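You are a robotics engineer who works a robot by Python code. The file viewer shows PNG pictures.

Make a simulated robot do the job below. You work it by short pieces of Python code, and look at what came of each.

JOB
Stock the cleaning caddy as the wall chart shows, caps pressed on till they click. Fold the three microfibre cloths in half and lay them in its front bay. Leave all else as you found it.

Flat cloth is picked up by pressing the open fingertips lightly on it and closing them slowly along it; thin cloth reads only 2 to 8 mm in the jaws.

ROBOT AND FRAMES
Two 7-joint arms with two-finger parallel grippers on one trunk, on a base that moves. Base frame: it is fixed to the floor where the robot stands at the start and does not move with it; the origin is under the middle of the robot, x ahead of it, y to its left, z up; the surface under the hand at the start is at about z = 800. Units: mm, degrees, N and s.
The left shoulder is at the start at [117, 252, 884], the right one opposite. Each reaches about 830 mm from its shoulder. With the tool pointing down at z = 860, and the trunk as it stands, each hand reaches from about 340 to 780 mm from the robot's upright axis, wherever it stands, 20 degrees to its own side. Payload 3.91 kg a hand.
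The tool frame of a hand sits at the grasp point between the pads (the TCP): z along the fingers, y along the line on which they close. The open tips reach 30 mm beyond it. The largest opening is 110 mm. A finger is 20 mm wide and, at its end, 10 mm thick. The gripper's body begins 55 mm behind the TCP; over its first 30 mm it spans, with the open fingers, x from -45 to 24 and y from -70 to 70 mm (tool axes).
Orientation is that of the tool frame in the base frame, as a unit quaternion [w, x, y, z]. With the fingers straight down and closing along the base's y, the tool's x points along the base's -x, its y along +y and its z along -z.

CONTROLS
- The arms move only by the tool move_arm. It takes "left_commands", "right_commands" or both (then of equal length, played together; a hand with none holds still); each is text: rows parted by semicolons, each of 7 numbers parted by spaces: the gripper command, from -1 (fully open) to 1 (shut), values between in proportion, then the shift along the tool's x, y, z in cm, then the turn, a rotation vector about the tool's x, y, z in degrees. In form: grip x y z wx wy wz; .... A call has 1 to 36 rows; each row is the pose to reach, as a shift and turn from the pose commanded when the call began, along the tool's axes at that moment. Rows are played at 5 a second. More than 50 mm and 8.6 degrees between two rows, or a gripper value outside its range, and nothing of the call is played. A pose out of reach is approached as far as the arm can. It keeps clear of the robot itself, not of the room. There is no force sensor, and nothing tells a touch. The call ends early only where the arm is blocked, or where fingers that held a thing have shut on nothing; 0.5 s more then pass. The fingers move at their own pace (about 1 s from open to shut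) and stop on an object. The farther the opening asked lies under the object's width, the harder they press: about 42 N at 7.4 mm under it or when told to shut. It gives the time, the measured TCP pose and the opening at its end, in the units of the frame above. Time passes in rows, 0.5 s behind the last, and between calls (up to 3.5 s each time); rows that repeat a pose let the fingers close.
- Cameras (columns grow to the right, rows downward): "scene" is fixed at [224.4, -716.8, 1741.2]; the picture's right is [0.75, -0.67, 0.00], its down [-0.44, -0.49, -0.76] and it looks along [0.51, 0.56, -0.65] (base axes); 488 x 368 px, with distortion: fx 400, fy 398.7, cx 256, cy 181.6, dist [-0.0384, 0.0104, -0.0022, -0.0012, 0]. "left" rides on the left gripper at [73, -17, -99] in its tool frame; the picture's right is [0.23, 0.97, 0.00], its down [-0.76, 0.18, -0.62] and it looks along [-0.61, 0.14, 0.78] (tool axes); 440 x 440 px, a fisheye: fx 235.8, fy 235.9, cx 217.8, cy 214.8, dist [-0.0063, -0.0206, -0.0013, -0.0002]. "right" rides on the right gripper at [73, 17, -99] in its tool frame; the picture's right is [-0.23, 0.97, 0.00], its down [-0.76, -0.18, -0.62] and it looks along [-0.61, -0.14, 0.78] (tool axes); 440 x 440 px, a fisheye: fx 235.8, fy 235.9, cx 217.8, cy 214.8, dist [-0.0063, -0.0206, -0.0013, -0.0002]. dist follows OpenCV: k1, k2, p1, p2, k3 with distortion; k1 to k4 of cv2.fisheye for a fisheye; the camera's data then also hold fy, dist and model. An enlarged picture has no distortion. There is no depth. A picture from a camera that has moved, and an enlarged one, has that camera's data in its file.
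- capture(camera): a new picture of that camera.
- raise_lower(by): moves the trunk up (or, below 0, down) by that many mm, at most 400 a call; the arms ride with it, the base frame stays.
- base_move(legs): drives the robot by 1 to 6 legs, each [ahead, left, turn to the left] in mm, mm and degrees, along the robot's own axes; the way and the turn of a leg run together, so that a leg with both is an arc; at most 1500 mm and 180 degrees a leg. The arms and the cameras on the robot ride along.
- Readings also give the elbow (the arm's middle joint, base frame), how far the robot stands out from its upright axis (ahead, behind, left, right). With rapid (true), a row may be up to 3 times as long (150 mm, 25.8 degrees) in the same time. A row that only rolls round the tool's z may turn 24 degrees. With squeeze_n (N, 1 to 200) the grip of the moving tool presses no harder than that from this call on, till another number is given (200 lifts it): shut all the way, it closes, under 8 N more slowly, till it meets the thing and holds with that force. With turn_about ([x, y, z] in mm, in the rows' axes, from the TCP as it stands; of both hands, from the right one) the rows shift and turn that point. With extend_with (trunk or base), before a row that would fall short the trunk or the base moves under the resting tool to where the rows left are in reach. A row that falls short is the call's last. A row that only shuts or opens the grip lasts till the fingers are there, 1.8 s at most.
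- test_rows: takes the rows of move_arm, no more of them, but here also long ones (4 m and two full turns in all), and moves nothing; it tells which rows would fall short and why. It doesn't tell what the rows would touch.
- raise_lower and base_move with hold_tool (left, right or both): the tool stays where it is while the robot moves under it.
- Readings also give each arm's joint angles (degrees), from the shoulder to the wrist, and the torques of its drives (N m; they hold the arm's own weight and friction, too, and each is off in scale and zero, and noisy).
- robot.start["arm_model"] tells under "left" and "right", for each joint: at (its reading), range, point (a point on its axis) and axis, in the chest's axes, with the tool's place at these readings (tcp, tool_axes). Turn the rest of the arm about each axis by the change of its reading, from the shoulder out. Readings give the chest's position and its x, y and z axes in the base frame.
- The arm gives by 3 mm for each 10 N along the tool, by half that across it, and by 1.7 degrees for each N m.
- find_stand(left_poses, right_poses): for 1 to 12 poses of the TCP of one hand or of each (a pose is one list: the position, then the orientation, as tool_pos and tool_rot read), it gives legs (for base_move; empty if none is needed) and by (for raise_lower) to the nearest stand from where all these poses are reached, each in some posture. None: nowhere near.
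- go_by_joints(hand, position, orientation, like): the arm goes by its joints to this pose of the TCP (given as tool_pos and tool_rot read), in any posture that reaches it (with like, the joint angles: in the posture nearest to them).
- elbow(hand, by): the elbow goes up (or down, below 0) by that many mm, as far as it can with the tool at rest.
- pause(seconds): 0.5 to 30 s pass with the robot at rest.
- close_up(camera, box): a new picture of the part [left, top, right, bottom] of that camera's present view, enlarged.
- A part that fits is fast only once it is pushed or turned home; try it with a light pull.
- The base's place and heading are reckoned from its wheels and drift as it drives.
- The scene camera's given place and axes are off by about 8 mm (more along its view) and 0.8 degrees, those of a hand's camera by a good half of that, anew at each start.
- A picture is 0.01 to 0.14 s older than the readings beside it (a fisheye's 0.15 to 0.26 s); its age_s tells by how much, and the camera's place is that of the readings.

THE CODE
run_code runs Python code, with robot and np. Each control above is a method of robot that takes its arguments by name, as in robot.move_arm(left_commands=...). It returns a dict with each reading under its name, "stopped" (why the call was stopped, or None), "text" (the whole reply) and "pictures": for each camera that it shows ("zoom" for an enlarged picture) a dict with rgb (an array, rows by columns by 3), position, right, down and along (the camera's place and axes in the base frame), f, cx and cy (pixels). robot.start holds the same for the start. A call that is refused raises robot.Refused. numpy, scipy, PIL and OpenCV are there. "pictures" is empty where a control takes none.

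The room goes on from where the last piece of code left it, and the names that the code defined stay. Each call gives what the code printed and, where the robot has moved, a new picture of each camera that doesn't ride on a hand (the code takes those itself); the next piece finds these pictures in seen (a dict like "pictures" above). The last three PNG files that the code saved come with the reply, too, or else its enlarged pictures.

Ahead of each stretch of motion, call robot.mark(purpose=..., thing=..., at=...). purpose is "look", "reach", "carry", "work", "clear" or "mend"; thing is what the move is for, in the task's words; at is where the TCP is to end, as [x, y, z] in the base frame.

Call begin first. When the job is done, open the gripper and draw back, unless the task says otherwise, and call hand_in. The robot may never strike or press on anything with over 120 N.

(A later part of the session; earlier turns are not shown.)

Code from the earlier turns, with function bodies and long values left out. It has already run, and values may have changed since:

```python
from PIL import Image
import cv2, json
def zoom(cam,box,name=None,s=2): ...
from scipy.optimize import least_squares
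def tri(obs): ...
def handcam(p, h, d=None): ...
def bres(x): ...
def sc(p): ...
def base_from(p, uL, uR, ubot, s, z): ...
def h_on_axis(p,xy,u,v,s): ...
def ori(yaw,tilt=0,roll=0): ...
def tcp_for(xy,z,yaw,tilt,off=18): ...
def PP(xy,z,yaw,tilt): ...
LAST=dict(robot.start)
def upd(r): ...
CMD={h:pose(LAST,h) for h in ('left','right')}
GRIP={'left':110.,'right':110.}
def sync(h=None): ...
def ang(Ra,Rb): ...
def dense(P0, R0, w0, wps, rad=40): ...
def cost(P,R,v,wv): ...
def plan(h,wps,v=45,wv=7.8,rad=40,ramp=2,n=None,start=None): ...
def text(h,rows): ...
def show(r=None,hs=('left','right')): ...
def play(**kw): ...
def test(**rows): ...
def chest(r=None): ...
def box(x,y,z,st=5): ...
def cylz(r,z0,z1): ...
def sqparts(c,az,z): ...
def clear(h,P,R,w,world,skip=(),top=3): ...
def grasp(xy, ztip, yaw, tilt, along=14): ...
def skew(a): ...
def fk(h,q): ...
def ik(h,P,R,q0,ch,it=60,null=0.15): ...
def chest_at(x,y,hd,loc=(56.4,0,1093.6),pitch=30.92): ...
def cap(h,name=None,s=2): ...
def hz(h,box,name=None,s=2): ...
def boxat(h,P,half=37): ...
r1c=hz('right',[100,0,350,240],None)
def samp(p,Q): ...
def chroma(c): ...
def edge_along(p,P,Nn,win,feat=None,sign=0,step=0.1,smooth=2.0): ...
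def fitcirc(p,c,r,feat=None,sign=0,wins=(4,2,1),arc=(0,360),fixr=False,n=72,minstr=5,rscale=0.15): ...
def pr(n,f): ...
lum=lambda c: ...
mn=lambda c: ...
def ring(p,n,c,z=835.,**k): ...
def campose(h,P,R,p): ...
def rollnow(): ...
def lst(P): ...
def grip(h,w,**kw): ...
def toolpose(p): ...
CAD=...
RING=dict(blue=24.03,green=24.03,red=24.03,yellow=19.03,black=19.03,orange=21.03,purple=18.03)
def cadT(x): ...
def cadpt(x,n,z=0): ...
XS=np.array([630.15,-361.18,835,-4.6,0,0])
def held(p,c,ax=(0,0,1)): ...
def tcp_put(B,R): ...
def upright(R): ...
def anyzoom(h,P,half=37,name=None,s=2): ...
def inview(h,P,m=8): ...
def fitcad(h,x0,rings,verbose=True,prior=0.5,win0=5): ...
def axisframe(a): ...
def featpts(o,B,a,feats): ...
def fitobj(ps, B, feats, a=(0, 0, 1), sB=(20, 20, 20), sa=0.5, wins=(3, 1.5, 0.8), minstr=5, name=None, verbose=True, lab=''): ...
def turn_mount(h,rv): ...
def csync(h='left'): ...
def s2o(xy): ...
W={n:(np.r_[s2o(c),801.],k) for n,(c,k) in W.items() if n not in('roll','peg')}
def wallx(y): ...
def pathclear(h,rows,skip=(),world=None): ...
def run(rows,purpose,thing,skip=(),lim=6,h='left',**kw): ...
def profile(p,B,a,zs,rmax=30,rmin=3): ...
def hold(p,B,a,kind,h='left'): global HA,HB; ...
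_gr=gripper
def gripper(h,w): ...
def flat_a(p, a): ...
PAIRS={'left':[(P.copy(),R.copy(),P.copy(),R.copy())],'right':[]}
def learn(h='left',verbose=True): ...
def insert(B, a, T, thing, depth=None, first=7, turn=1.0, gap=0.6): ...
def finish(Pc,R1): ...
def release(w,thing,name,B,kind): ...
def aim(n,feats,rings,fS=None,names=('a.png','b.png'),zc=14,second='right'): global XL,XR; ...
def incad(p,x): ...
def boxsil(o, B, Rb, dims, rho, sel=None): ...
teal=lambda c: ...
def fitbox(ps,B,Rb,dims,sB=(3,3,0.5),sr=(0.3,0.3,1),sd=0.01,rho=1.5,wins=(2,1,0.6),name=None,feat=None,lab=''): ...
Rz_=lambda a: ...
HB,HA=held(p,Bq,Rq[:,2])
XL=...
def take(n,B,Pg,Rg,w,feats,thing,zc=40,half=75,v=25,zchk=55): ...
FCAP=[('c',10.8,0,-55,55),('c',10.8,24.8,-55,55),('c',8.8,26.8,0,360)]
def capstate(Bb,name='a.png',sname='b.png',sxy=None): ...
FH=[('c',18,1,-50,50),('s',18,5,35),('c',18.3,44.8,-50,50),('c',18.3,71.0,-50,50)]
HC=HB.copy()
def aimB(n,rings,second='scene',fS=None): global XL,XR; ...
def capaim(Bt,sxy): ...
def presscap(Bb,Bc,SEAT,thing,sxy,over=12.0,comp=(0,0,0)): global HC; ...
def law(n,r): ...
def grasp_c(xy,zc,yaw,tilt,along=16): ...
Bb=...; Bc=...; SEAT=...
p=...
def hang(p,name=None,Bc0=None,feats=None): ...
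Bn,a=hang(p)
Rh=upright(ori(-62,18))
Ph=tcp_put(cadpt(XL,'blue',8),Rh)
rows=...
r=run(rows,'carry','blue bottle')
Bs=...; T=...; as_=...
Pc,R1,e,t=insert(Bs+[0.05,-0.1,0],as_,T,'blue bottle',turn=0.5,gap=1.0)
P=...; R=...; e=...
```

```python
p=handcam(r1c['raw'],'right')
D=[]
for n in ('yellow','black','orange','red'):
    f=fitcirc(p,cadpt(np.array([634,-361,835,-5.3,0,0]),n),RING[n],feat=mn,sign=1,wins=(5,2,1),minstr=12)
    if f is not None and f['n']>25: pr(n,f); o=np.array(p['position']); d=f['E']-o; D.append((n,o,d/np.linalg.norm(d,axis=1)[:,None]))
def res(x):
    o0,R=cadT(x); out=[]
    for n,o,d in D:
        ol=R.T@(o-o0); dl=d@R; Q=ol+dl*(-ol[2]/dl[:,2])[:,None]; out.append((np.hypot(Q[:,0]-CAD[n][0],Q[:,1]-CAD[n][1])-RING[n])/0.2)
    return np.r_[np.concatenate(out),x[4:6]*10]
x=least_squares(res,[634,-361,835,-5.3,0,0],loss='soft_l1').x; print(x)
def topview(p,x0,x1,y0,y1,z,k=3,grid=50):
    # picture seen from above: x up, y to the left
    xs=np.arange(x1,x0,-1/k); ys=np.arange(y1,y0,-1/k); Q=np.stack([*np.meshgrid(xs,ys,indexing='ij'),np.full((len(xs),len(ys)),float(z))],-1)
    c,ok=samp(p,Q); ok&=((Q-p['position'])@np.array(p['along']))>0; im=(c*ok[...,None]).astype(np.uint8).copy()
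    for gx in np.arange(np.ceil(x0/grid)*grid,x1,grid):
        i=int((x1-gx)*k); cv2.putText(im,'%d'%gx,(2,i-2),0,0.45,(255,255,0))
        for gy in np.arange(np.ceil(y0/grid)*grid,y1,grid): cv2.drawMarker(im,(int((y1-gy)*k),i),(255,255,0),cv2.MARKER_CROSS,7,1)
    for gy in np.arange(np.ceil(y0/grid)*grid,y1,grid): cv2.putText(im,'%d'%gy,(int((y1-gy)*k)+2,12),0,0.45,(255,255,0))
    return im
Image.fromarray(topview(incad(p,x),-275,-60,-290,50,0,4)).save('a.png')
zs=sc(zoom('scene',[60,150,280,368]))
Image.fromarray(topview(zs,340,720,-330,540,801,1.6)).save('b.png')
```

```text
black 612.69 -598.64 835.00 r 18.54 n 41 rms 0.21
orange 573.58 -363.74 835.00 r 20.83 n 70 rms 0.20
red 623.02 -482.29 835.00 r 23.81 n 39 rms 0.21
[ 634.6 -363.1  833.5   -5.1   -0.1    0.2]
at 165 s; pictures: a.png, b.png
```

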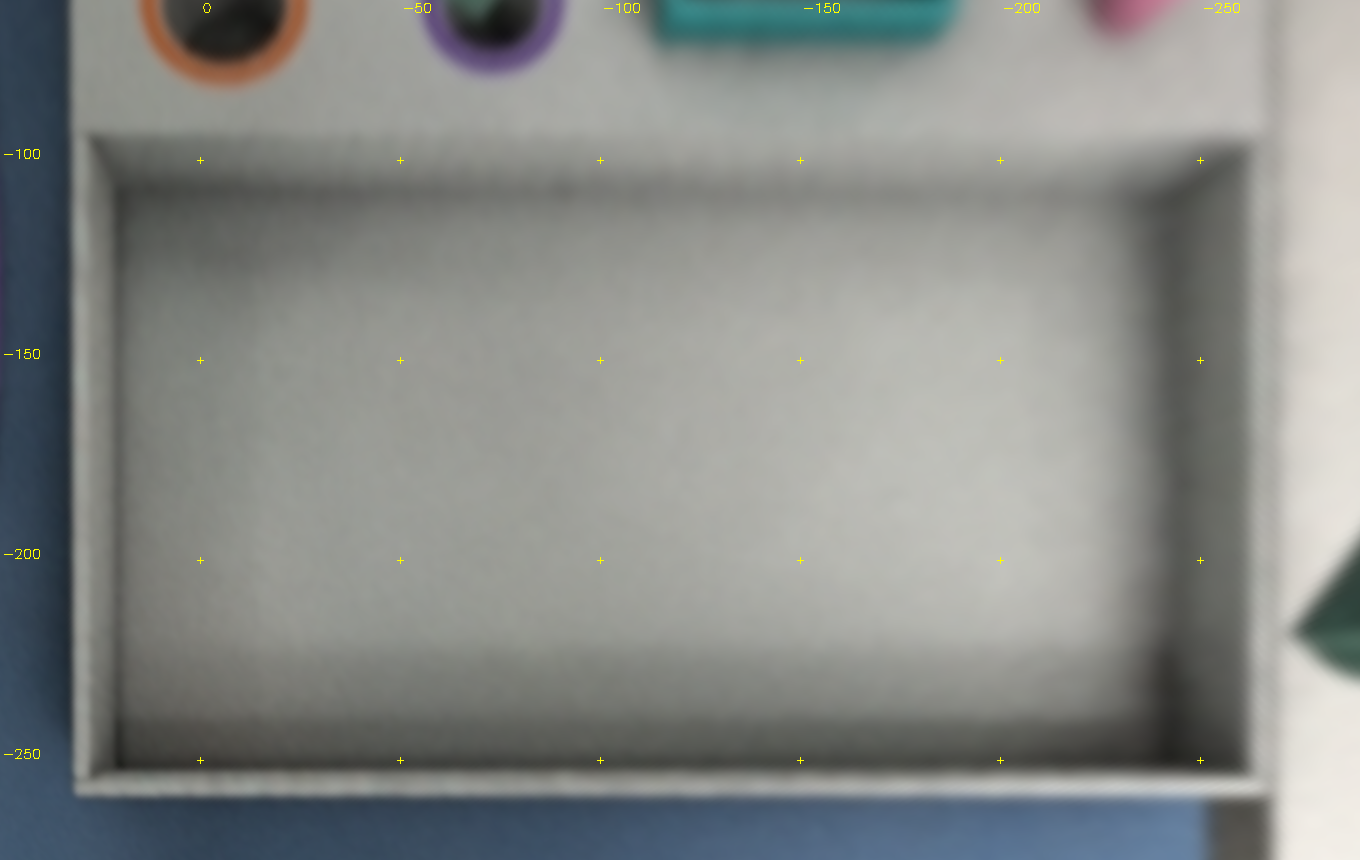

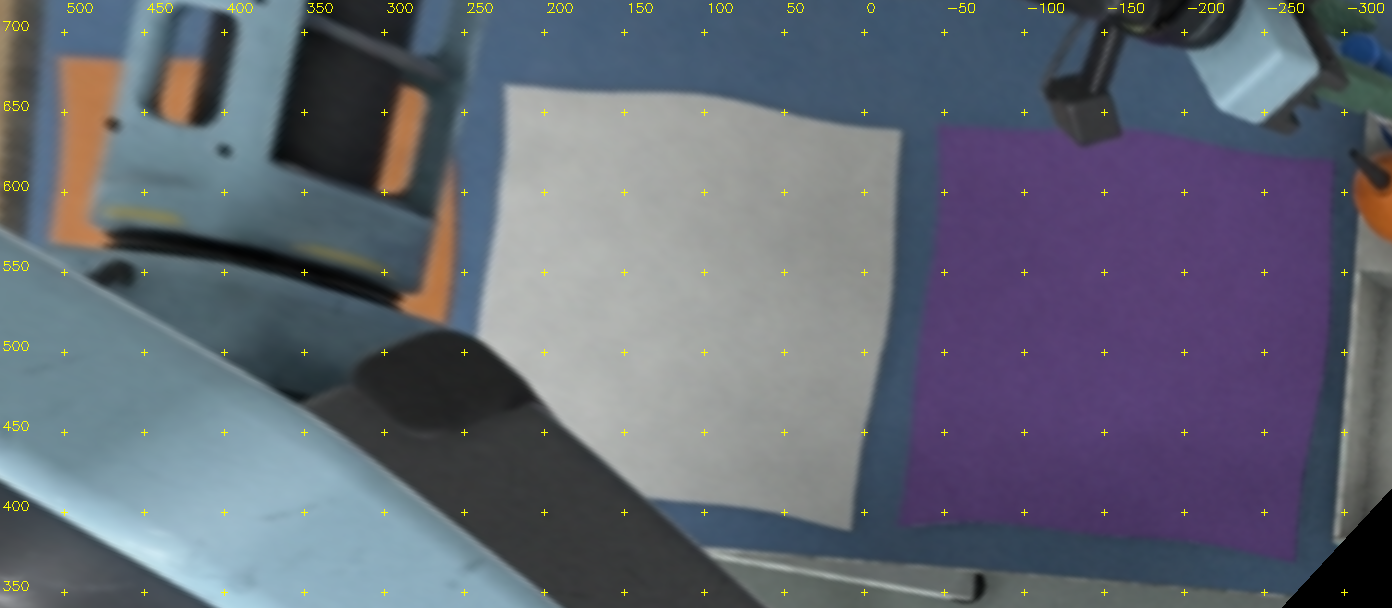

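```python
CL=dict(purple=[(392.4,-20.7),(369.6,-269.1),(641.6,-47.7),(619.8,-294.8)],white=[(418.1,257.9),(389.2,8.4),(667.4,226.5),(639.5,-23.7)],orange=[(435,525.4),(417.4,278.5),(684,503),(668.1,256.8)])
def pinch_pts(c,inset=22):
    c=np.array(c,float); l=(c[0]+c[2])/2; r_=(c[1]+c[3])/2; e=(l-r_)/np.linalg.norm(l-r_)
    return l-inset*e,r_+inset*e,np.degrees(np.arctan2(-e[1],-e[0]))
def cpt(x,u,v,z): o,R=cadT(x); return o+R@np.array([u,v,z])
for stand in [(10,-290,-5),(-10,-300,-5),(20,-270,-10)]:
    ch=chest_at(*stand); l,r_,yw=pinch_pts(CL['purple']); print(stand,l,r_,yw)
    for h,pt,v in (('left',l,-15),('right',r_,-221)):
        q=LAST[h+'_joint angles']
        for lab,P_,R_ in [('hover',np.r_[pt,1000],ori(yw)),('pinch',np.r_[pt,830],ori(yw)),('bay hi',cpt(XS,-104,v,150),ori(-94.6)),('bay lo',cpt(XS,-226,v,5),ori(-94.6,0,20))]:
            q,e,el,mg=ik(h,P_,R_,q,ch); print('  ',h,lab,q,'e%.0f m%.0f'%(e,mg),el)
print(ori(-94.6,0,20)[:,2])
```

```text
(10, -290, -5) [515.  -56.1] [ 496.7 -260. ] -95.14333807313618
   left hover [133.9  54.8 -87.8 108.8 101.3 -99.6 -35.1] e0 m15 [ 338.7  190.8 1132.9]
   left pinch [111.4  55.8 -89.1 110.9  82.5 -85.4 -34.9] e0 m30 [ 337.4  194.8 1048.7]
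   left bay hi [132.3   4.9 -89.6  77.6 100.8 -93.7 -16.5] e0 m21 [ 433.1  -74.3 1149.5]
   left bay lo [ 121.8    6.  -102.4  115.9   66.6  -86.1   23.2] e0 m28 [ 440.2  -68.2 1081.9]
   right hover [137.4   0.4 -92.3  79.5 -73.4  90.9 -11. ] e0 m23 [ 383.9 -547.1 1176.5]
   right pinch [119.    0.4 -98.6  81.7 -90.7  81.2  -8.3] e0 m23 [ 396.8 -548.2 1067.5]
   right bay hi [134.5  46.2 -92.6 100.5 -79.5  95.3 -35.8] e0 m20 [ 288.4 -786.6 1141.1]
   right bay lo [ 107.8   63.3  -91.   141.7 -123.4   83.1   -9.8] e0 m2 [ 209.3 -844.3 1042.7]
(-10, -300, -5) [515.  -56.1] [ 496.7 -260. ] -95.14333807313618
   left hover [133.8  54.1 -88.4 104.1 100.3 -99.7 -39.1] e0 m15 [ 321.8  177.8 1132.9]
   left pinch [111.5  55.1 -88.7 106.2  83.  -85.3 -38.8] e0 m30 [ 320.4  181.8 1048.8]
   left bay hi [132.    5.5 -89.8  74.3 100.3 -94.2 -20.3] e0 m21 [ 413.7  -81.3 1147.4]
   left bay lo [ 120.9    8.9 -101.7  114.9   65.9  -85.7   19.3] e0 m29 [ 420.9  -61.1 1077.5]
   right hover [136.9  -2.8 -92.7  72.3 -73.7  91.6 -14.9] e0 m20 [ 364.3 -538.4 1173.2]
   right pinch [118.4  -2.6 -98.1  74.6 -90.3  81.6 -12.4] e0 m20 [ 376.3 -540.7 1064.8]
   right bay hi [134.5  42.5 -93.4  95.5 -79.5  94.8 -37.2] e0 m20 [ 282.9 -781.2 1144. ]
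   right bay lo [ 109.8   59.6  -92.2  137.9 -122.3   82.6   -9.6] e0 m6 [ 209.1 -844.1 1044.8]
(20, -270, -10) [515.  -56.1] [ 496.7 -260. ] -95.14333807313618
   left hover [ 133.3   61.   -85.7  115.6  102.1 -100.9  -29.1] e0 m14 [ 366.   206.5 1125.7]
   left pinch [109.5  62.1 -87.7 117.7  81.6 -85.5 -29.3] e0 m26 [ 362.6  210.8 1048.4]
   left bay hi [132.6   9.4 -89.8  83.  101.2 -93.5 -10.7] e0 m22 [ 463.6  -66.3 1150.7]
   left bay lo [ 122.8    6.8 -103.4  117.9   67.6  -86.9   29.1] e0 m26 [ 468.6  -81.4 1087.6]
   right hover [137.6  -2.5 -91.8  78.9 -73.2  90.7 -13.6] e0 m20 [ 370.8 -541.6 1177.5]
   right pinch [118.9  -2.6 -98.6  81.1 -90.7  81.3 -10.9] e0 m20 [ 383.9 -543.5 1067. ]
   right bay hi [134.7  41.5 -93.4  97.  -79.1  94.5 -39.8] e0 m21 [ 273.7 -771.  1145.5]
   right bay lo [ 108.6   60.6  -91.1  139.1 -122.3   81.4  -14.5] e0 m5 [ 184.9 -833.5 1042.2]
[ 0.3 -0.  -0.9]
at 165 s; pictures: none, as the robot has not moved
```

```python
S1=np.array([-40,-280,-8.])
def T2(s): return np.array([s[0],s[1],0.]),Rz_(s[2])
def base_now(): return np.array(LAST['robot x, y, heading'],float)
def as_now(P,R,S):  # pose wanted at stand S -> the same arm pose at the present stand
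    t1,R1=T2(S); t0,R0_=T2(base_now()); M=R0_@R1.T; return t0+M@(np.array(P)-t1),M@R
def leg_to(S):
    b=base_now(); d=Rz_(-b[2])[:2,:2]@(np.array(S[:2])-b[:2]); th=np.radians(S[2]-b[2])
    k=1 if abs(th)<1e-6 else (th/2)/np.sin(th/2); v=k*Rz_(-np.degrees(th)/2)[:2,:2]@d
    return [round(float(v[0]),1),round(float(v[1]),1),round(float(S[2]-b[2]),2)]
l,r_,yw=pinch_pts(CL['purple'])
PL,RL=as_now(np.r_[l+[4,-5],995],ori(yw),S1); PR,RR=as_now(np.r_[r_+[4,-5],995],ori(yw),S1); print(PL,PR,leg_to(S1))
sync('right'); P,R=CMD['left']
rowsL=plan('left',[(P+[-4,6,62],R,36),(PL,RL,50)],rad=50)
rowsR=plan('right',[(PR,RR,50)],n=len(rowsL)+2); rowsL=plan('left',[(P+[-4,6,62],R,36),(PL,RL,50)],rad=50,n=len(rowsR))
print(len(rowsL),len(plan('right',[(PR,RR,50)])))
n=max(len(rowsL),len(plan('right',[(PR,RR,50)]))); rowsL=plan('left',[(P+[-4,6,62],R,36),(PL,RL,50)],rad=50,n=n); rowsR=plan('right',[(PR,RR,50)],n=n)
print(test(left=rowsL,right=rowsR)); print(pathclear('left',rowsL,['blueB']),pathclear('right',rowsR))
def handgap(a,b):
    from scipy.spatial import cKDTree
    out=[]
    for (P1,R1_,w1),(P2,R2_,w2) in zip(a,b):
        G1=np.vstack(list(_gr('left',w1).values()))@R1_.T+P1; G2=np.vstack(list(_gr('right',w2).values()))@R2_.T+P2
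        out.append(round(float(cKDTree(G1).query(G2)[0].min())))
    return out
print(handgap(rowsL,rowsR))
```

```text
[ 729.8 -214.4  995. ] [ 599.7 -372.5  995. ] [-83.4, -263.2, 34.3]
17 20
every row is in reach
[(15, 'blower', 'fing', 0), (28, 'greenB', 'fing', 0), (54, 'roller', 'fing', 0), (102, 'wall', 'body', 18), (134, 'blueB', 'body', 7)] [(32, 'blower', 'fing', 15), (44, 'blueB', 'fing', 17), (46, 'greenB', 'fing', 15), (57, 'redB', 'fing', 12), (68, 'roller', 'fing', 13)]
[254, 240, 234, 224, 210, 200, 187, 177, 154, 137, 120, 103, 90, 80, 76, 70, 65, 63, 62, 62]
at 165 s; pictures: scene
```

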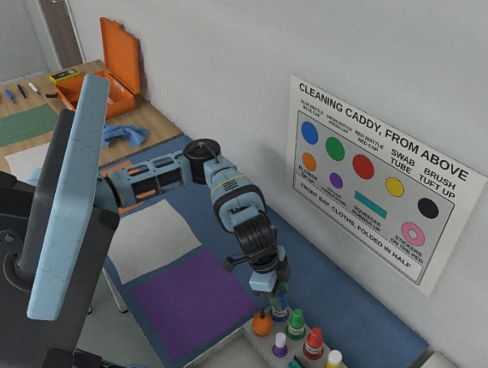

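```python
robot.mark(purpose='reach',thing='purple microfibre cloth',at=lst(np.r_[l,995]))
r=play(left=rowsL,right=rowsR)
def drive(S):
    b0=base_now(); r=upd(robot.base_move(legs=[leg_to(S)])); b1=base_now(); print('base',b1,r.get('stopped'))
    t1,R1_=T2(b1); t0,R0_=T2(b0); M=R1_@R0_.T
    for h in CMD:
        CMD[h]=(t1+M@(CMD[h][0]-t0),M@CMD[h][1]); PAIRS[h][:]=[(t1+M@(a-t0),M@A,t1+M@(b-t0),M@Bm) for a,A,b,Bm in PAIRS[h]]
    show(r); return r
if not r.get('stopped'):
    r=drive(S1); PAIRS['left'][:]=[]; PAIRS['right'][:]=[]
    L21=cap('left','left.png'); R21=cap('right','right.png')
```

```text
left P [ 730.1 -214.6  994.8] err [ 0.3 -0.2 -0.2] angerr 0.16 w 48.4 elbow [699.0, 83.8, 1115.0] q [126.6, 52.0, -81.4, 98.6, 95.7, -102.6, -39.4]
right P [ 600.2 -373.   994.9] err [ 0.5 -0.5 -0.1] angerr 0.27 w 50.0 elbow [314.1, -480.0, 1143.9] q [130.5, -7.2, -86.3, 60.4, -82.8, 97.0, -24.4]
base [ -48.1 -281.7   -7.6] None
left P [512.1 -62.5 994.6] err [ 2.6 -3.6 -0.4] angerr 0.12 w 48.4 elbow [315.8, 166.0, 1114.9] q [126.6, 51.9, -81.4, 98.6, 95.7, -102.6, -39.4]
right P [ 495.6 -266.4  994.7] err [ 3.1 -3.5 -0.3] angerr 0.26 w 50.0 elbow [320.0, -517.0, 1144.1] q [130.5, -7.3, -86.3, 60.3, -82.8, 97.0, -24.6]
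at 172 s; pictures: scene, left.png, right.png
```

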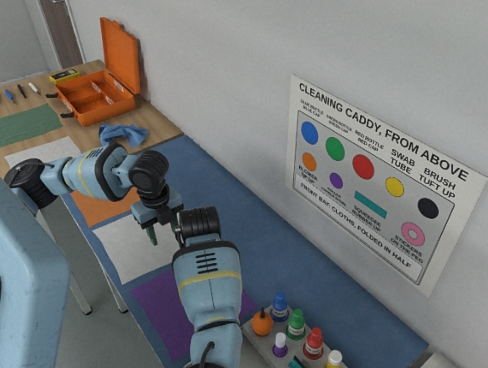

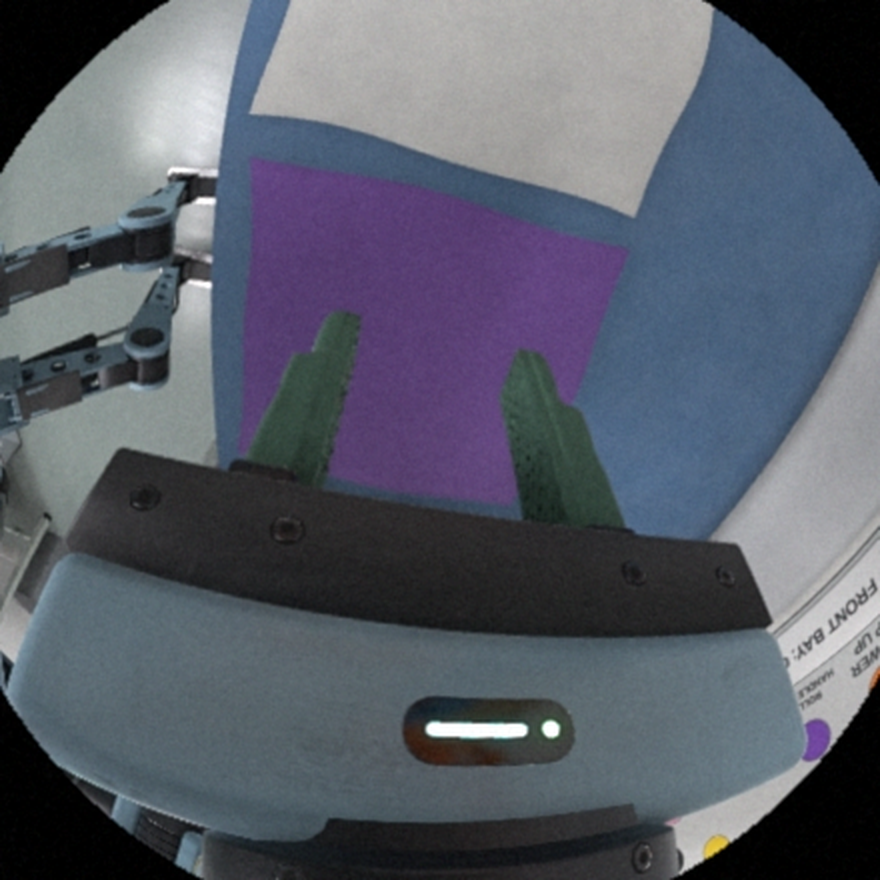

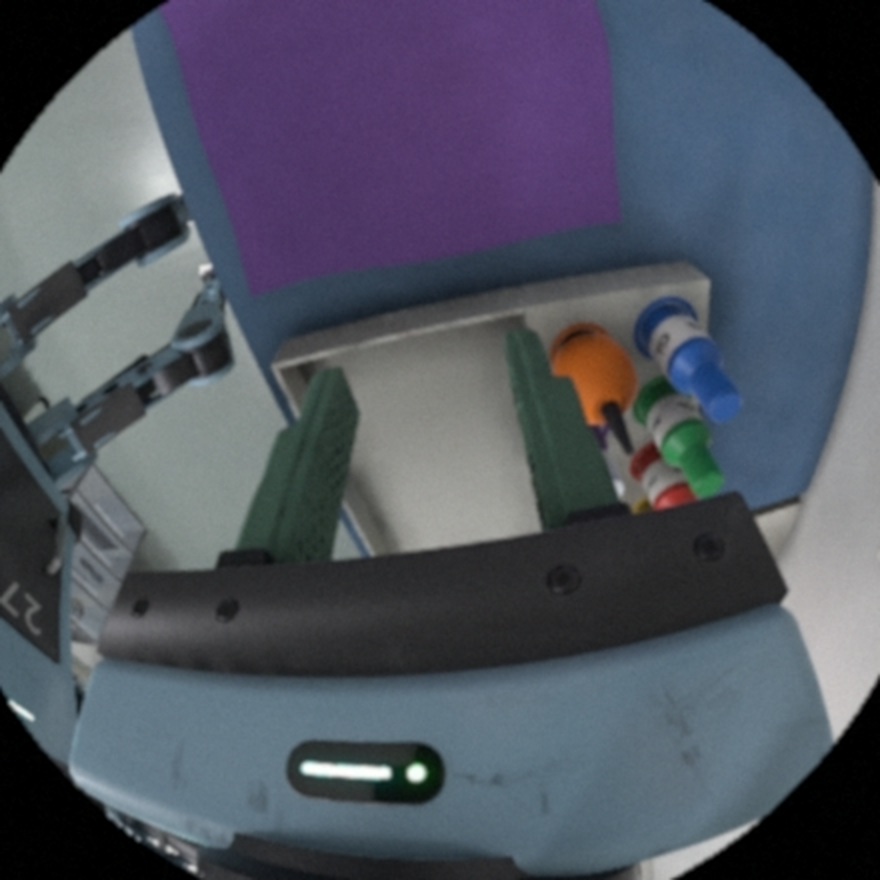

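```python
sync()
def cmask(c,col):
    c=c.astype(float); s=c.sum(-1)+1; r_,g,b=c[...,0]/s,c[...,1]/s,c[...,2]/s
    if col=='purple': return (r_-g>0.02)&(b-g>0.05)
    if col=='orange': return (r_-b>0.27)&(r_>0.47)
    if col=='white': return (np.abs(r_-b)<0.07)&(s>260)&(np.abs(g-1/3)<0.025)
def line_edge(p,a,b,nrm,col,win=9):
    # outline points near the segment a-b; nrm points out of the cloth
    t=np.linspace(0,1,40); P=a+t[:,None]*(b-a); Nn=np.tile(nrm,(len(P),1))
    o,s_,good=edge_along(p,P,Nn,win,step=0.2); E=P+o[:,None]*Nn
    ci,_=samp(p,E-1.8*Nn); co,_=samp(p,E+1.8*Nn); good&=cmask(ci,col)&~cmask(co,col)
    return E[good]
def corner(h,c,e1,e2,col,z=801.):
    # c: guess; e1, e2: directions of the two edges leaving the corner
    c=np.r_[c[:2],z]; p=anyzoom(h,c+14*(e1+e2),42)
    for win in (12,4):
        Ls=[]
        for e,n_ in ((e1,-e2),(e2,-e1)):
            E=line_edge(p,c+(14 if win>5 else 4)*e,c+(40 if win>5 else 24)*e,n_,col,win)
            if len(E)<8: return None
            m=E.mean(0); d=np.linalg.svd(E-m)[2][0]; Ls.append((m,d))
        c=tri(Ls)[0]
    return c,p
def cloth_side(h,col,guess,z=801.):
    g=np.c_[np.array(guess,float),np.full(4,z)]; i,j,k=(0,2,1) if h=='left' else (1,3,0)
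    eu=(g[j]-g[i])/np.linalg.norm(g[j]-g[i]); ev=(g[k]-g[i])/np.linalg.norm(g[k]-g[i])
    A=corner(h,g[i],eu,ev,col,z); Bc_=corner(h,g[j],-eu,ev,col,z)
    if A is None or Bc_ is None: print(h,'corner not found',A is None,Bc_ is None); return None
    a,p=A; b,_=Bc_; Lg=np.linalg.norm(b-a); Ls=np.linalg.norm(g[j]-g[i]); o=np.array(p['position'])
    print(h,'corners',a,b,'length %.1f (known %.1f)'%(Lg,Ls),'-> cloth z %.1f'%(o[2]-(o[2]-z)*Ls/Lg))
    return a,b,o,Ls/Lg
zs=sc(zoom('scene',[60,150,280,368]))
gl=np.array(CL['purple'])+[4,-5]
SL=cloth_side('left','purple',gl); SR=cloth_side('right','purple',gl)
pl=hz('left',[110,60,330,270]); pr_=hz('right',[70,0,330,200])
Image.fromarray(np.hstack([topview(pl,350,670,-330,10,801,2.5),topview(pr_,350,670,-330,10,801,2.5)])).save('a.png')
```

```text
left corners [390.6 -21.  801. ] [641.8 -46.4 801. ] length 252.5 (known 250.7) -> cloth z 803.1
right corners [ 365.5 -263.   801. ] [ 616.  -286.4  801. ] length 251.6 (known 251.5) -> cloth z 801.1
at 172 s; pictures: a.png
```

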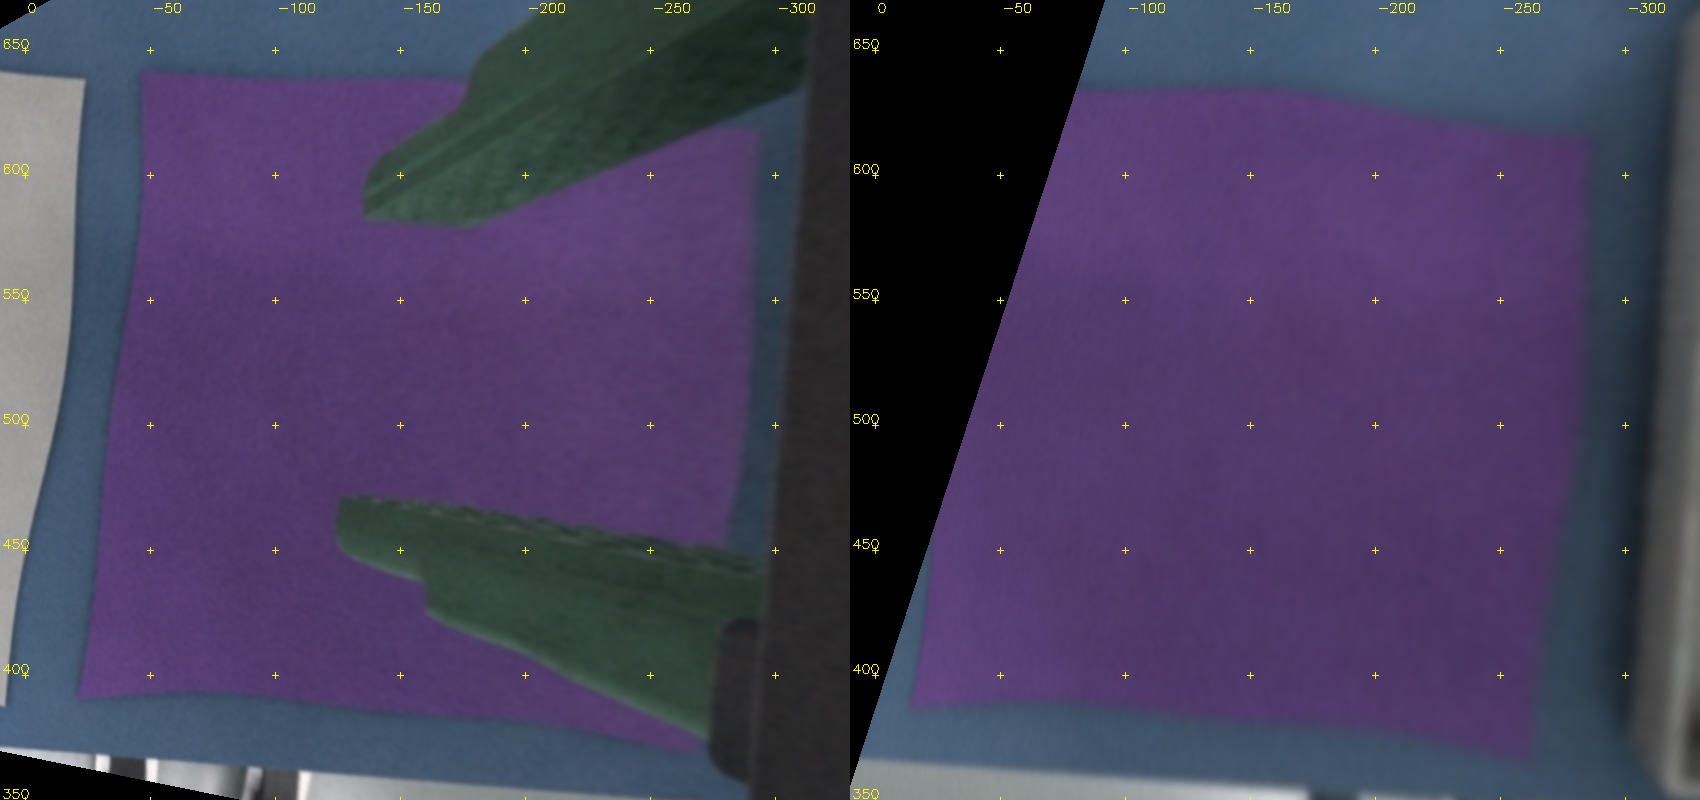

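```python
def both(wl,wr,n=None,**kw):
    n=n or max(len(plan('left',wl,**kw)),len(plan('right',wr,**kw)))
    return plan('left',wl,n=n,**kw),plan('right',wr,n=n,**kw)
def run2(rl,rr,purpose,thing,lim=8,**kw):
    t=test(left=rl,right=rr); c=(pathclear('left',rl)[:2],pathclear('right',rr)[:2]); print(len(rl),'rows;',t,'| clear',c)
    if t.startswith('every') and all((not k or k[0][0]>=lim) for k in c):
        robot.mark(purpose=purpose,thing=thing,at=lst(rl[-1][0])); return play(left=rl,right=rr,**kw)
    print('NOT RUN')
yw=-95.3; Rp=ori(yw); PL=np.array([514.0,-58,830.]); PR=np.array([492.8,-259,829.])
rl,rr=both([(PL+[0,0,45],Rp,50),(PL+[0,0,6],Rp,50)],[(PR+[0,0,45],Rp,50),(PR+[0,0,7],Rp,50)],v=40)
rl+=[(PL+[0,0,z],Rp,50) for z in (3,0.8,0)]; rr+=[(PR+[0,0,z],Rp,50) for z in (3.5,1,0)]
rl=plan('left',[(PL+[0,0,45],Rp,50),(PL,Rp,50)],v=30); rr=plan('right',[(PR+[0,0,45],Rp,50),(PR,Rp,50)],n=len(rl))
print([round(x[0][2],1) for x in rl]); tq={h:np.array(LAST[h+'_joint torques']) for h in CMD}
r=run2(rl,rr,'reach','purple microfibre cloth')
for h in CMD: print(np.array(LAST[h+'_joint torques'])-tq[h])
L22=cap('left','left.png'); R22=cap('right','right.png')
```

```text
[np.float64(987.4), np.float64(966.5), np.float64(939.0), np.float64(910.9), np.float64(883.7), np.float64(859.1), np.float64(841.9), np.float64(833.2), np.float64(830.2), np.float64(830.0)]
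10 rows; every row is in reach | clear ([(336, 'wall', 'body', 2)], [(57, 'blower', 'body', 7), (94, 'blueB', 'body', 7)])
left P [513.4 -58.8 833.7] err [-0.6 -0.8  3.7] angerr 0.25 w 48.4 elbow [310.1, 171.1, 1050.0] q [110.4, 53.3, -87.1, 99.5, 83.0, -85.7, -41.1]
right P [ 492.2 -259.3  833.4] err [-0.6 -0.3  4.4] angerr 0.27 w 49.8 elbow [322.9, -513.9, 1058.1] q [115.9, -7.9, -95.4, 61.3, -91.9, 83.7, -22.6]
[-3.4  2.4 -2.2  0.9 -0.   0.3  0. ]
[-4.5 -2.1 -2.8  1.2 -0.1 -0.  -0.1]
at 175 s; pictures: scene, left.png, right.png
```

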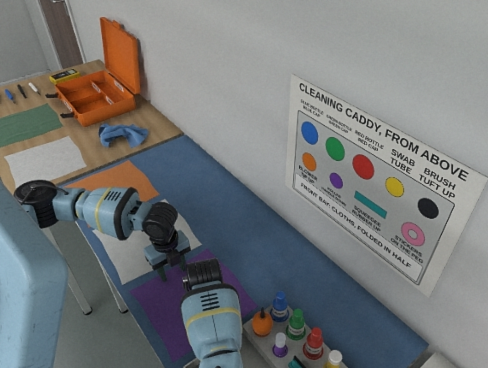

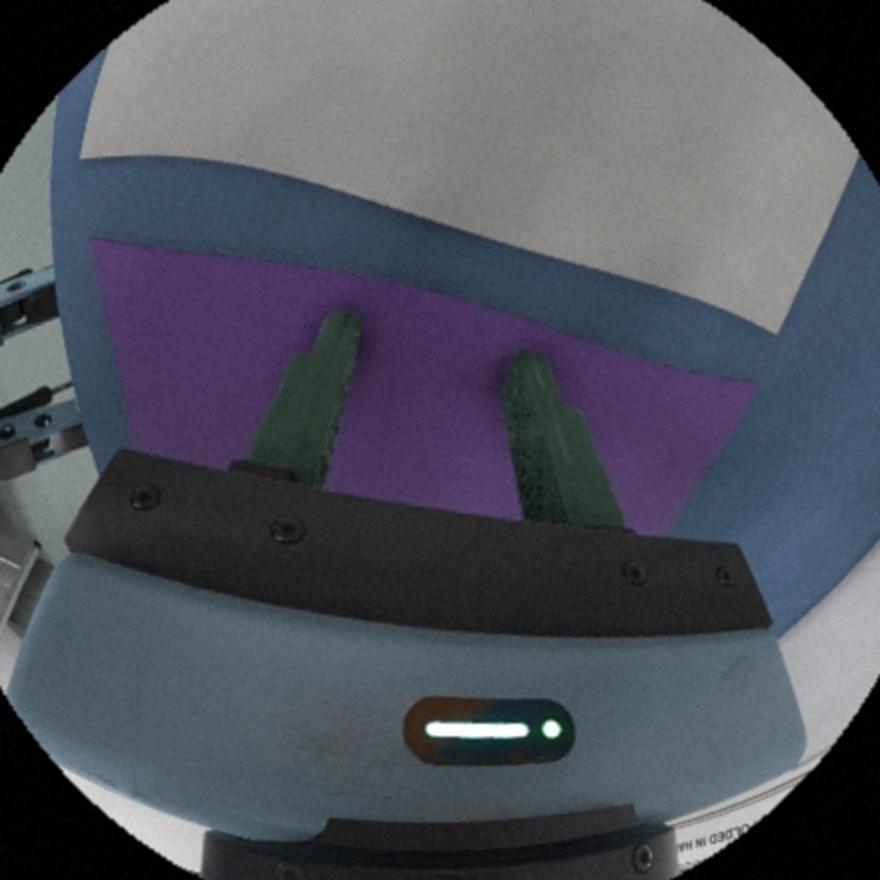

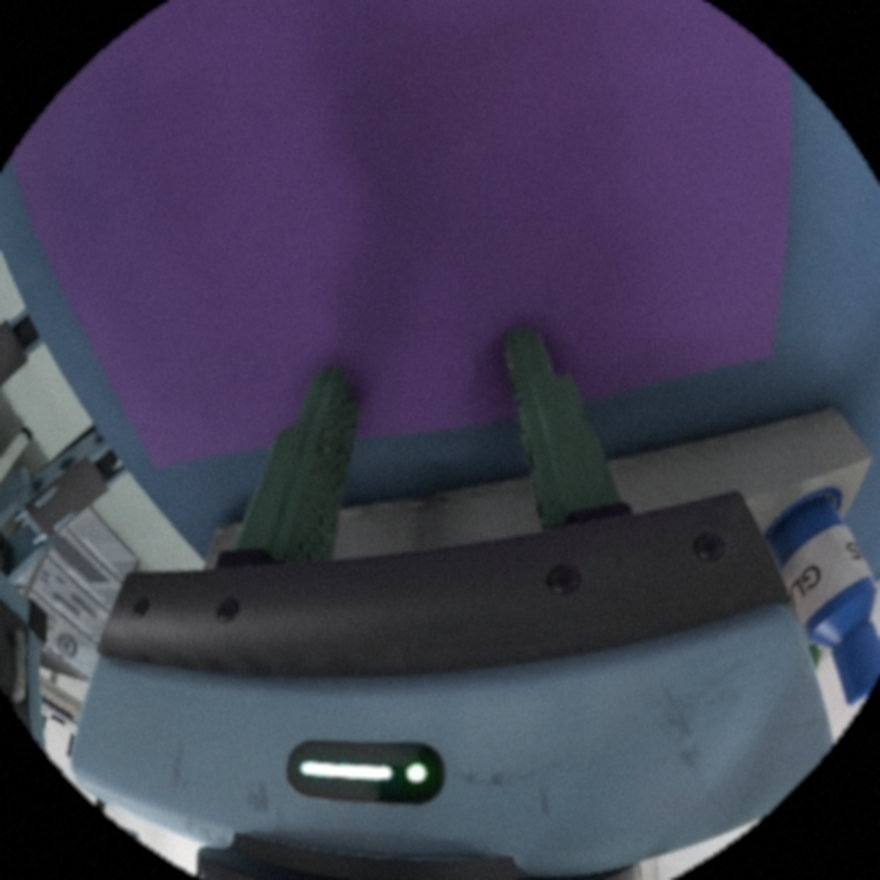

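```python
import inspect
print(CMD, GRIP)
print({k:v for k,v in LAST.items() if k not in ('pictures','text')} if isinstance(LAST,dict) else LAST)
cap('left','l.png'); cap('right','r.png'); zoom('scene',[150,40,450,266],'s.png',2)
```

```text
{'left': (array([514., -58., 830.]), array([[ 0.1,  1. ,  0. ],
       [ 1. , -0.1,  0. ],
       [ 0. ,  0. , -1. ]])), 'right': (array([ 492.8, -259. ,  829. ]), array([[ 0.1,  1. ,  0. ],
       [ 1. , -0.1,  0. ],
       [ 0. ,  0. , -1. ]]))} {'left': np.float64(50.0), 'right': np.float64(50.0)}
{'stopped': None, 'time_s': 174.5, 'left_tool_pos': [513.4, -58.8, 833.7], 'left_tool_rot': [0.001, 0.738, 0.675, 0.001], 'left_grip_width': 48.4, 'left_joint angles': [110.4, 53.3, -87.1, 99.5, 83.0, -85.7, -41.1], 'left_joint torques': [14.65, 1.28, 7.4, 0.28, 0.07, 0.29, -0.04], 'left_elbow': [310.1, 171.1, 1050.0], 'right_tool_pos': [492.2, -259.3, 833.4], 'right_tool_rot': [0.001, 0.74, 0.672, -0.001], 'right_grip_width': 49.8, 'right_joint angles': [115.9, -7.9, -95.4, 61.3, -91.9, 83.7, -22.6], 'right_joint torques': [14.24, -1.1, 7.33, 0.25, 0.02, -0.07, -0.13], 'right_elbow': [322.9, -513.9, 1058.1], 'trunk travel left (down, up)': [-351.0, 163.0], 'robot x, y, heading': [-48.3, -282.0, -7.5], 'stands out': [590.0, 310.0, 570.0, 310.0], 'chest position': [7.0, -293.6, 1097.9], 'chest axes': [[0.8535, -0.1143, -0.5084], [0.133, 0.9911, 0.0003], [0.5039, -0.0679, 0.8611]], 'arm_model': {'left': {'at': [36.22, 139.87, 30.75, 85.25, 140.86, -107.32, 20.99], 'range': [[-66.0, 170.0], [-23.0, 147.0], [-147.0, 147.0], [2.0, 144.0], [-164.0, 164.0], [-115.0, 115.0], [-172.0, 172.0]], 'point': [[20.0, 182.0, 0.0], [20.0, 252.0, 0.0], [-25.1, 316.3, 61.6], [-115.4, 454.7, 228.5], [-85.0, 441.9, 325.8], [11.0, 371.7, 497.6], [48.0, 371.5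, 456.9]], 'axis': [[0.0, -1.0, 0.0], [0.8068, 0.0, 0.5909], [0.4518, -0.6445, -0.6169], [0.7397, 0.6572, -0.1448], [-0.4595, 0.3362, -0.8221], [-0.2635, -0.9355, -0.2353], [-0.6729, 0.0035, 0.7398]], 'slides': [False, False, False, False, False, False, False], 'tcp': [138.9, 371.1, 357.0], 'tool_axes': [[-0.7398, -0.0053, -0.6728], [-0.0016, 1.0, -0.0061], [0.6729, -0.0035, -0.7398]]}, 'right': {'at': [166.47, 18.88, -76.39, 83.74, -56.86, 115.21, -103.64], 'range': [[-66.0, 170.0], [-23.0, 147.0], [-147.0, 147.0], [2.0, 144.0], [-164.0, 164.0], [-115.0, 115.0], [-172.0, 172.0]], 'point': [[20.0, -182.0, 0.0], [20.0, -252.0, 0.0], [42.1, -284.3, 91.8], [89.0, -332.1, 317.0], [83.3, -258.3, 388.4], [56.1, -74.7, 484.2], [92.9, -74.6, 443.3]], 'axis': [[0.0, -1.0, 0.0], [0.9722, 0.0, -0.234], [0.2214, -0.3235, 0.92], [-0.9628, -0.2227, 0.1534], [-0.1302, 0.8789, 0.4589], [-0.7247, 0.2315, -0.649], [0.6676, 0.003, -0.7445]], 'slides': [False, False, False, False, False, False, False], 'tcp': [183.0, -74.2, 342.8], 'tool_axes': [[-0.7445, -0.0043, -0.6676], [-0.0052, 1.0, -0.0006], [0.6676, 0.003, -0.7445]]}}, "left joints allow a turn about the tool's z of": [130.0, -210.0], "right joints allow a turn about the tool's z of": [190.0, -150.0]}
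at 175 s; pictures: l.png, r.png, s.png
```

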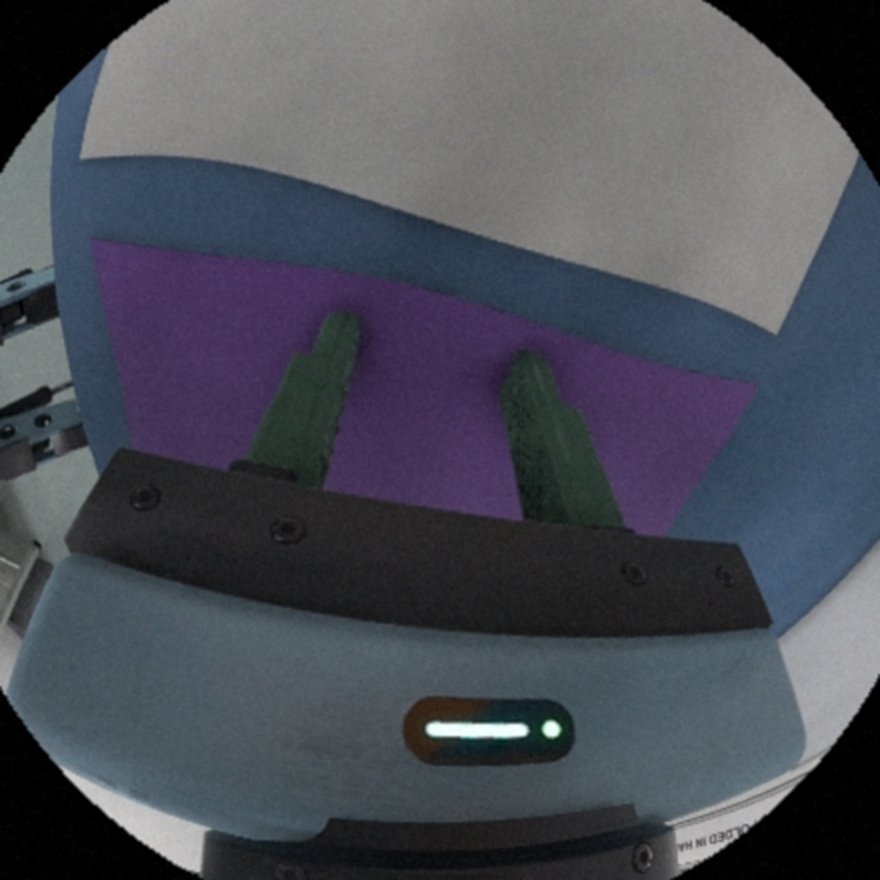

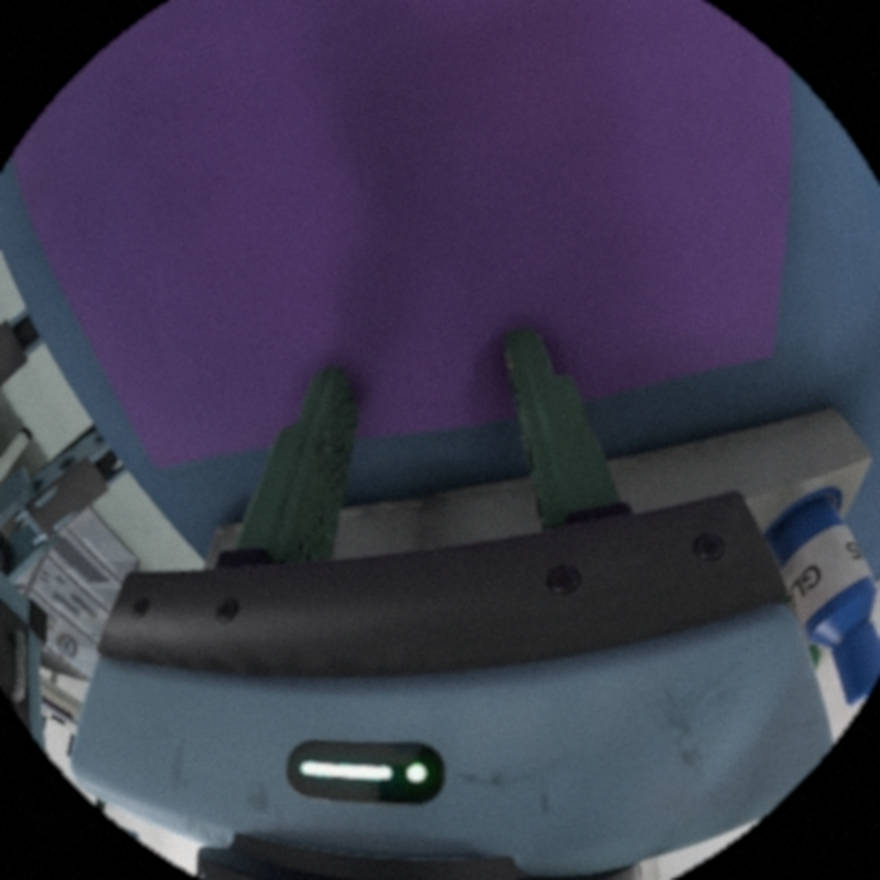

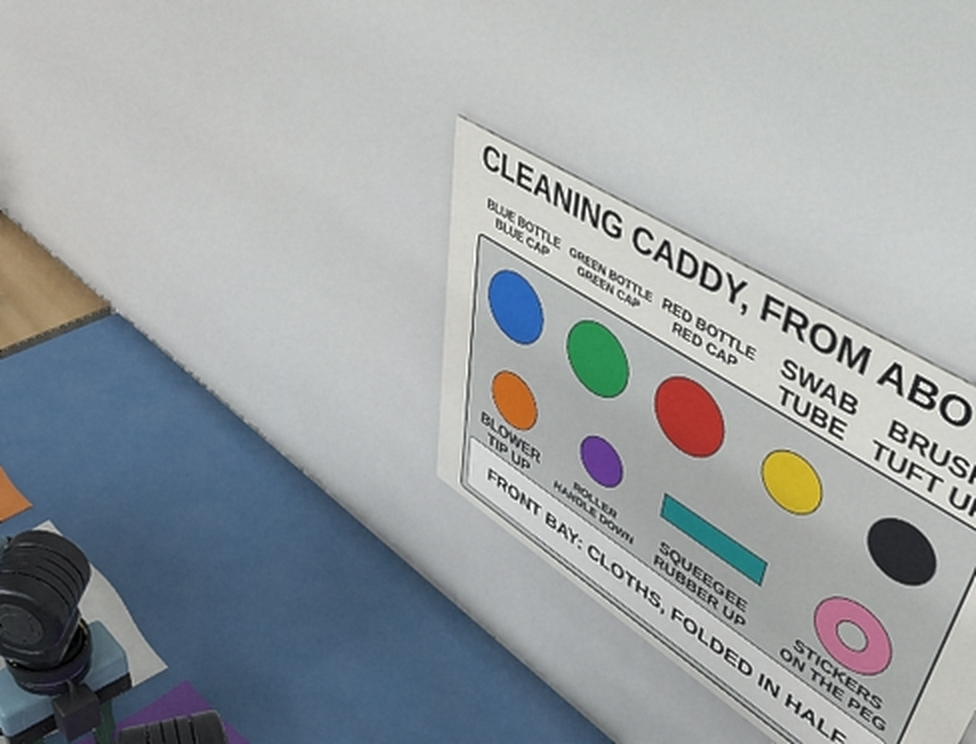

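```python
PL=CMD['left'][0].copy(); PR=CMD['right'][0].copy(); Rp=CMD['left'][1].copy()
def close_rows(P,R,z1,ws=(45,40,35,30,25,20,14,0,0)):
    out=[]
    for i,w in enumerate(ws):
        Q=P.copy(); Q[2]=P[2]+(z1-P[2])*min(1,(i+1)/2); out.append((Q,R,w))
    return out
rl=close_rows(PL,Rp,831.3); rr=close_rows(PR,Rp,830.8)
robot.mark(purpose='reach',thing='purple microfibre cloth',at=lst(rl[-1][0]))
r=play(left=rl,right=rr)
cap('left','l.png'); cap('right','r.png'); zoom('scene',[60,200,280,366],'s.png',2)
```

```text
left P [513.8 -59.1 834. ] err [-0.2 -1.1  2.7] angerr 0.34 w 2.2 elbow [309.0, 172.0, 1049.1] q [110.3, 53.4, -86.9, 99.7, 82.8, -85.7, -41.1]
right P [ 491.8 -259.1  833.4] err [-1.  -0.1  2.6] angerr 0.29 w 2.2 elbow [323.0, -515.9, 1058.1] q [115.8, -7.6, -95.2, 61.7, -91.8, 83.6, -22.6]
at 178 s; pictures: scene, l.png, r.png, s.png
```

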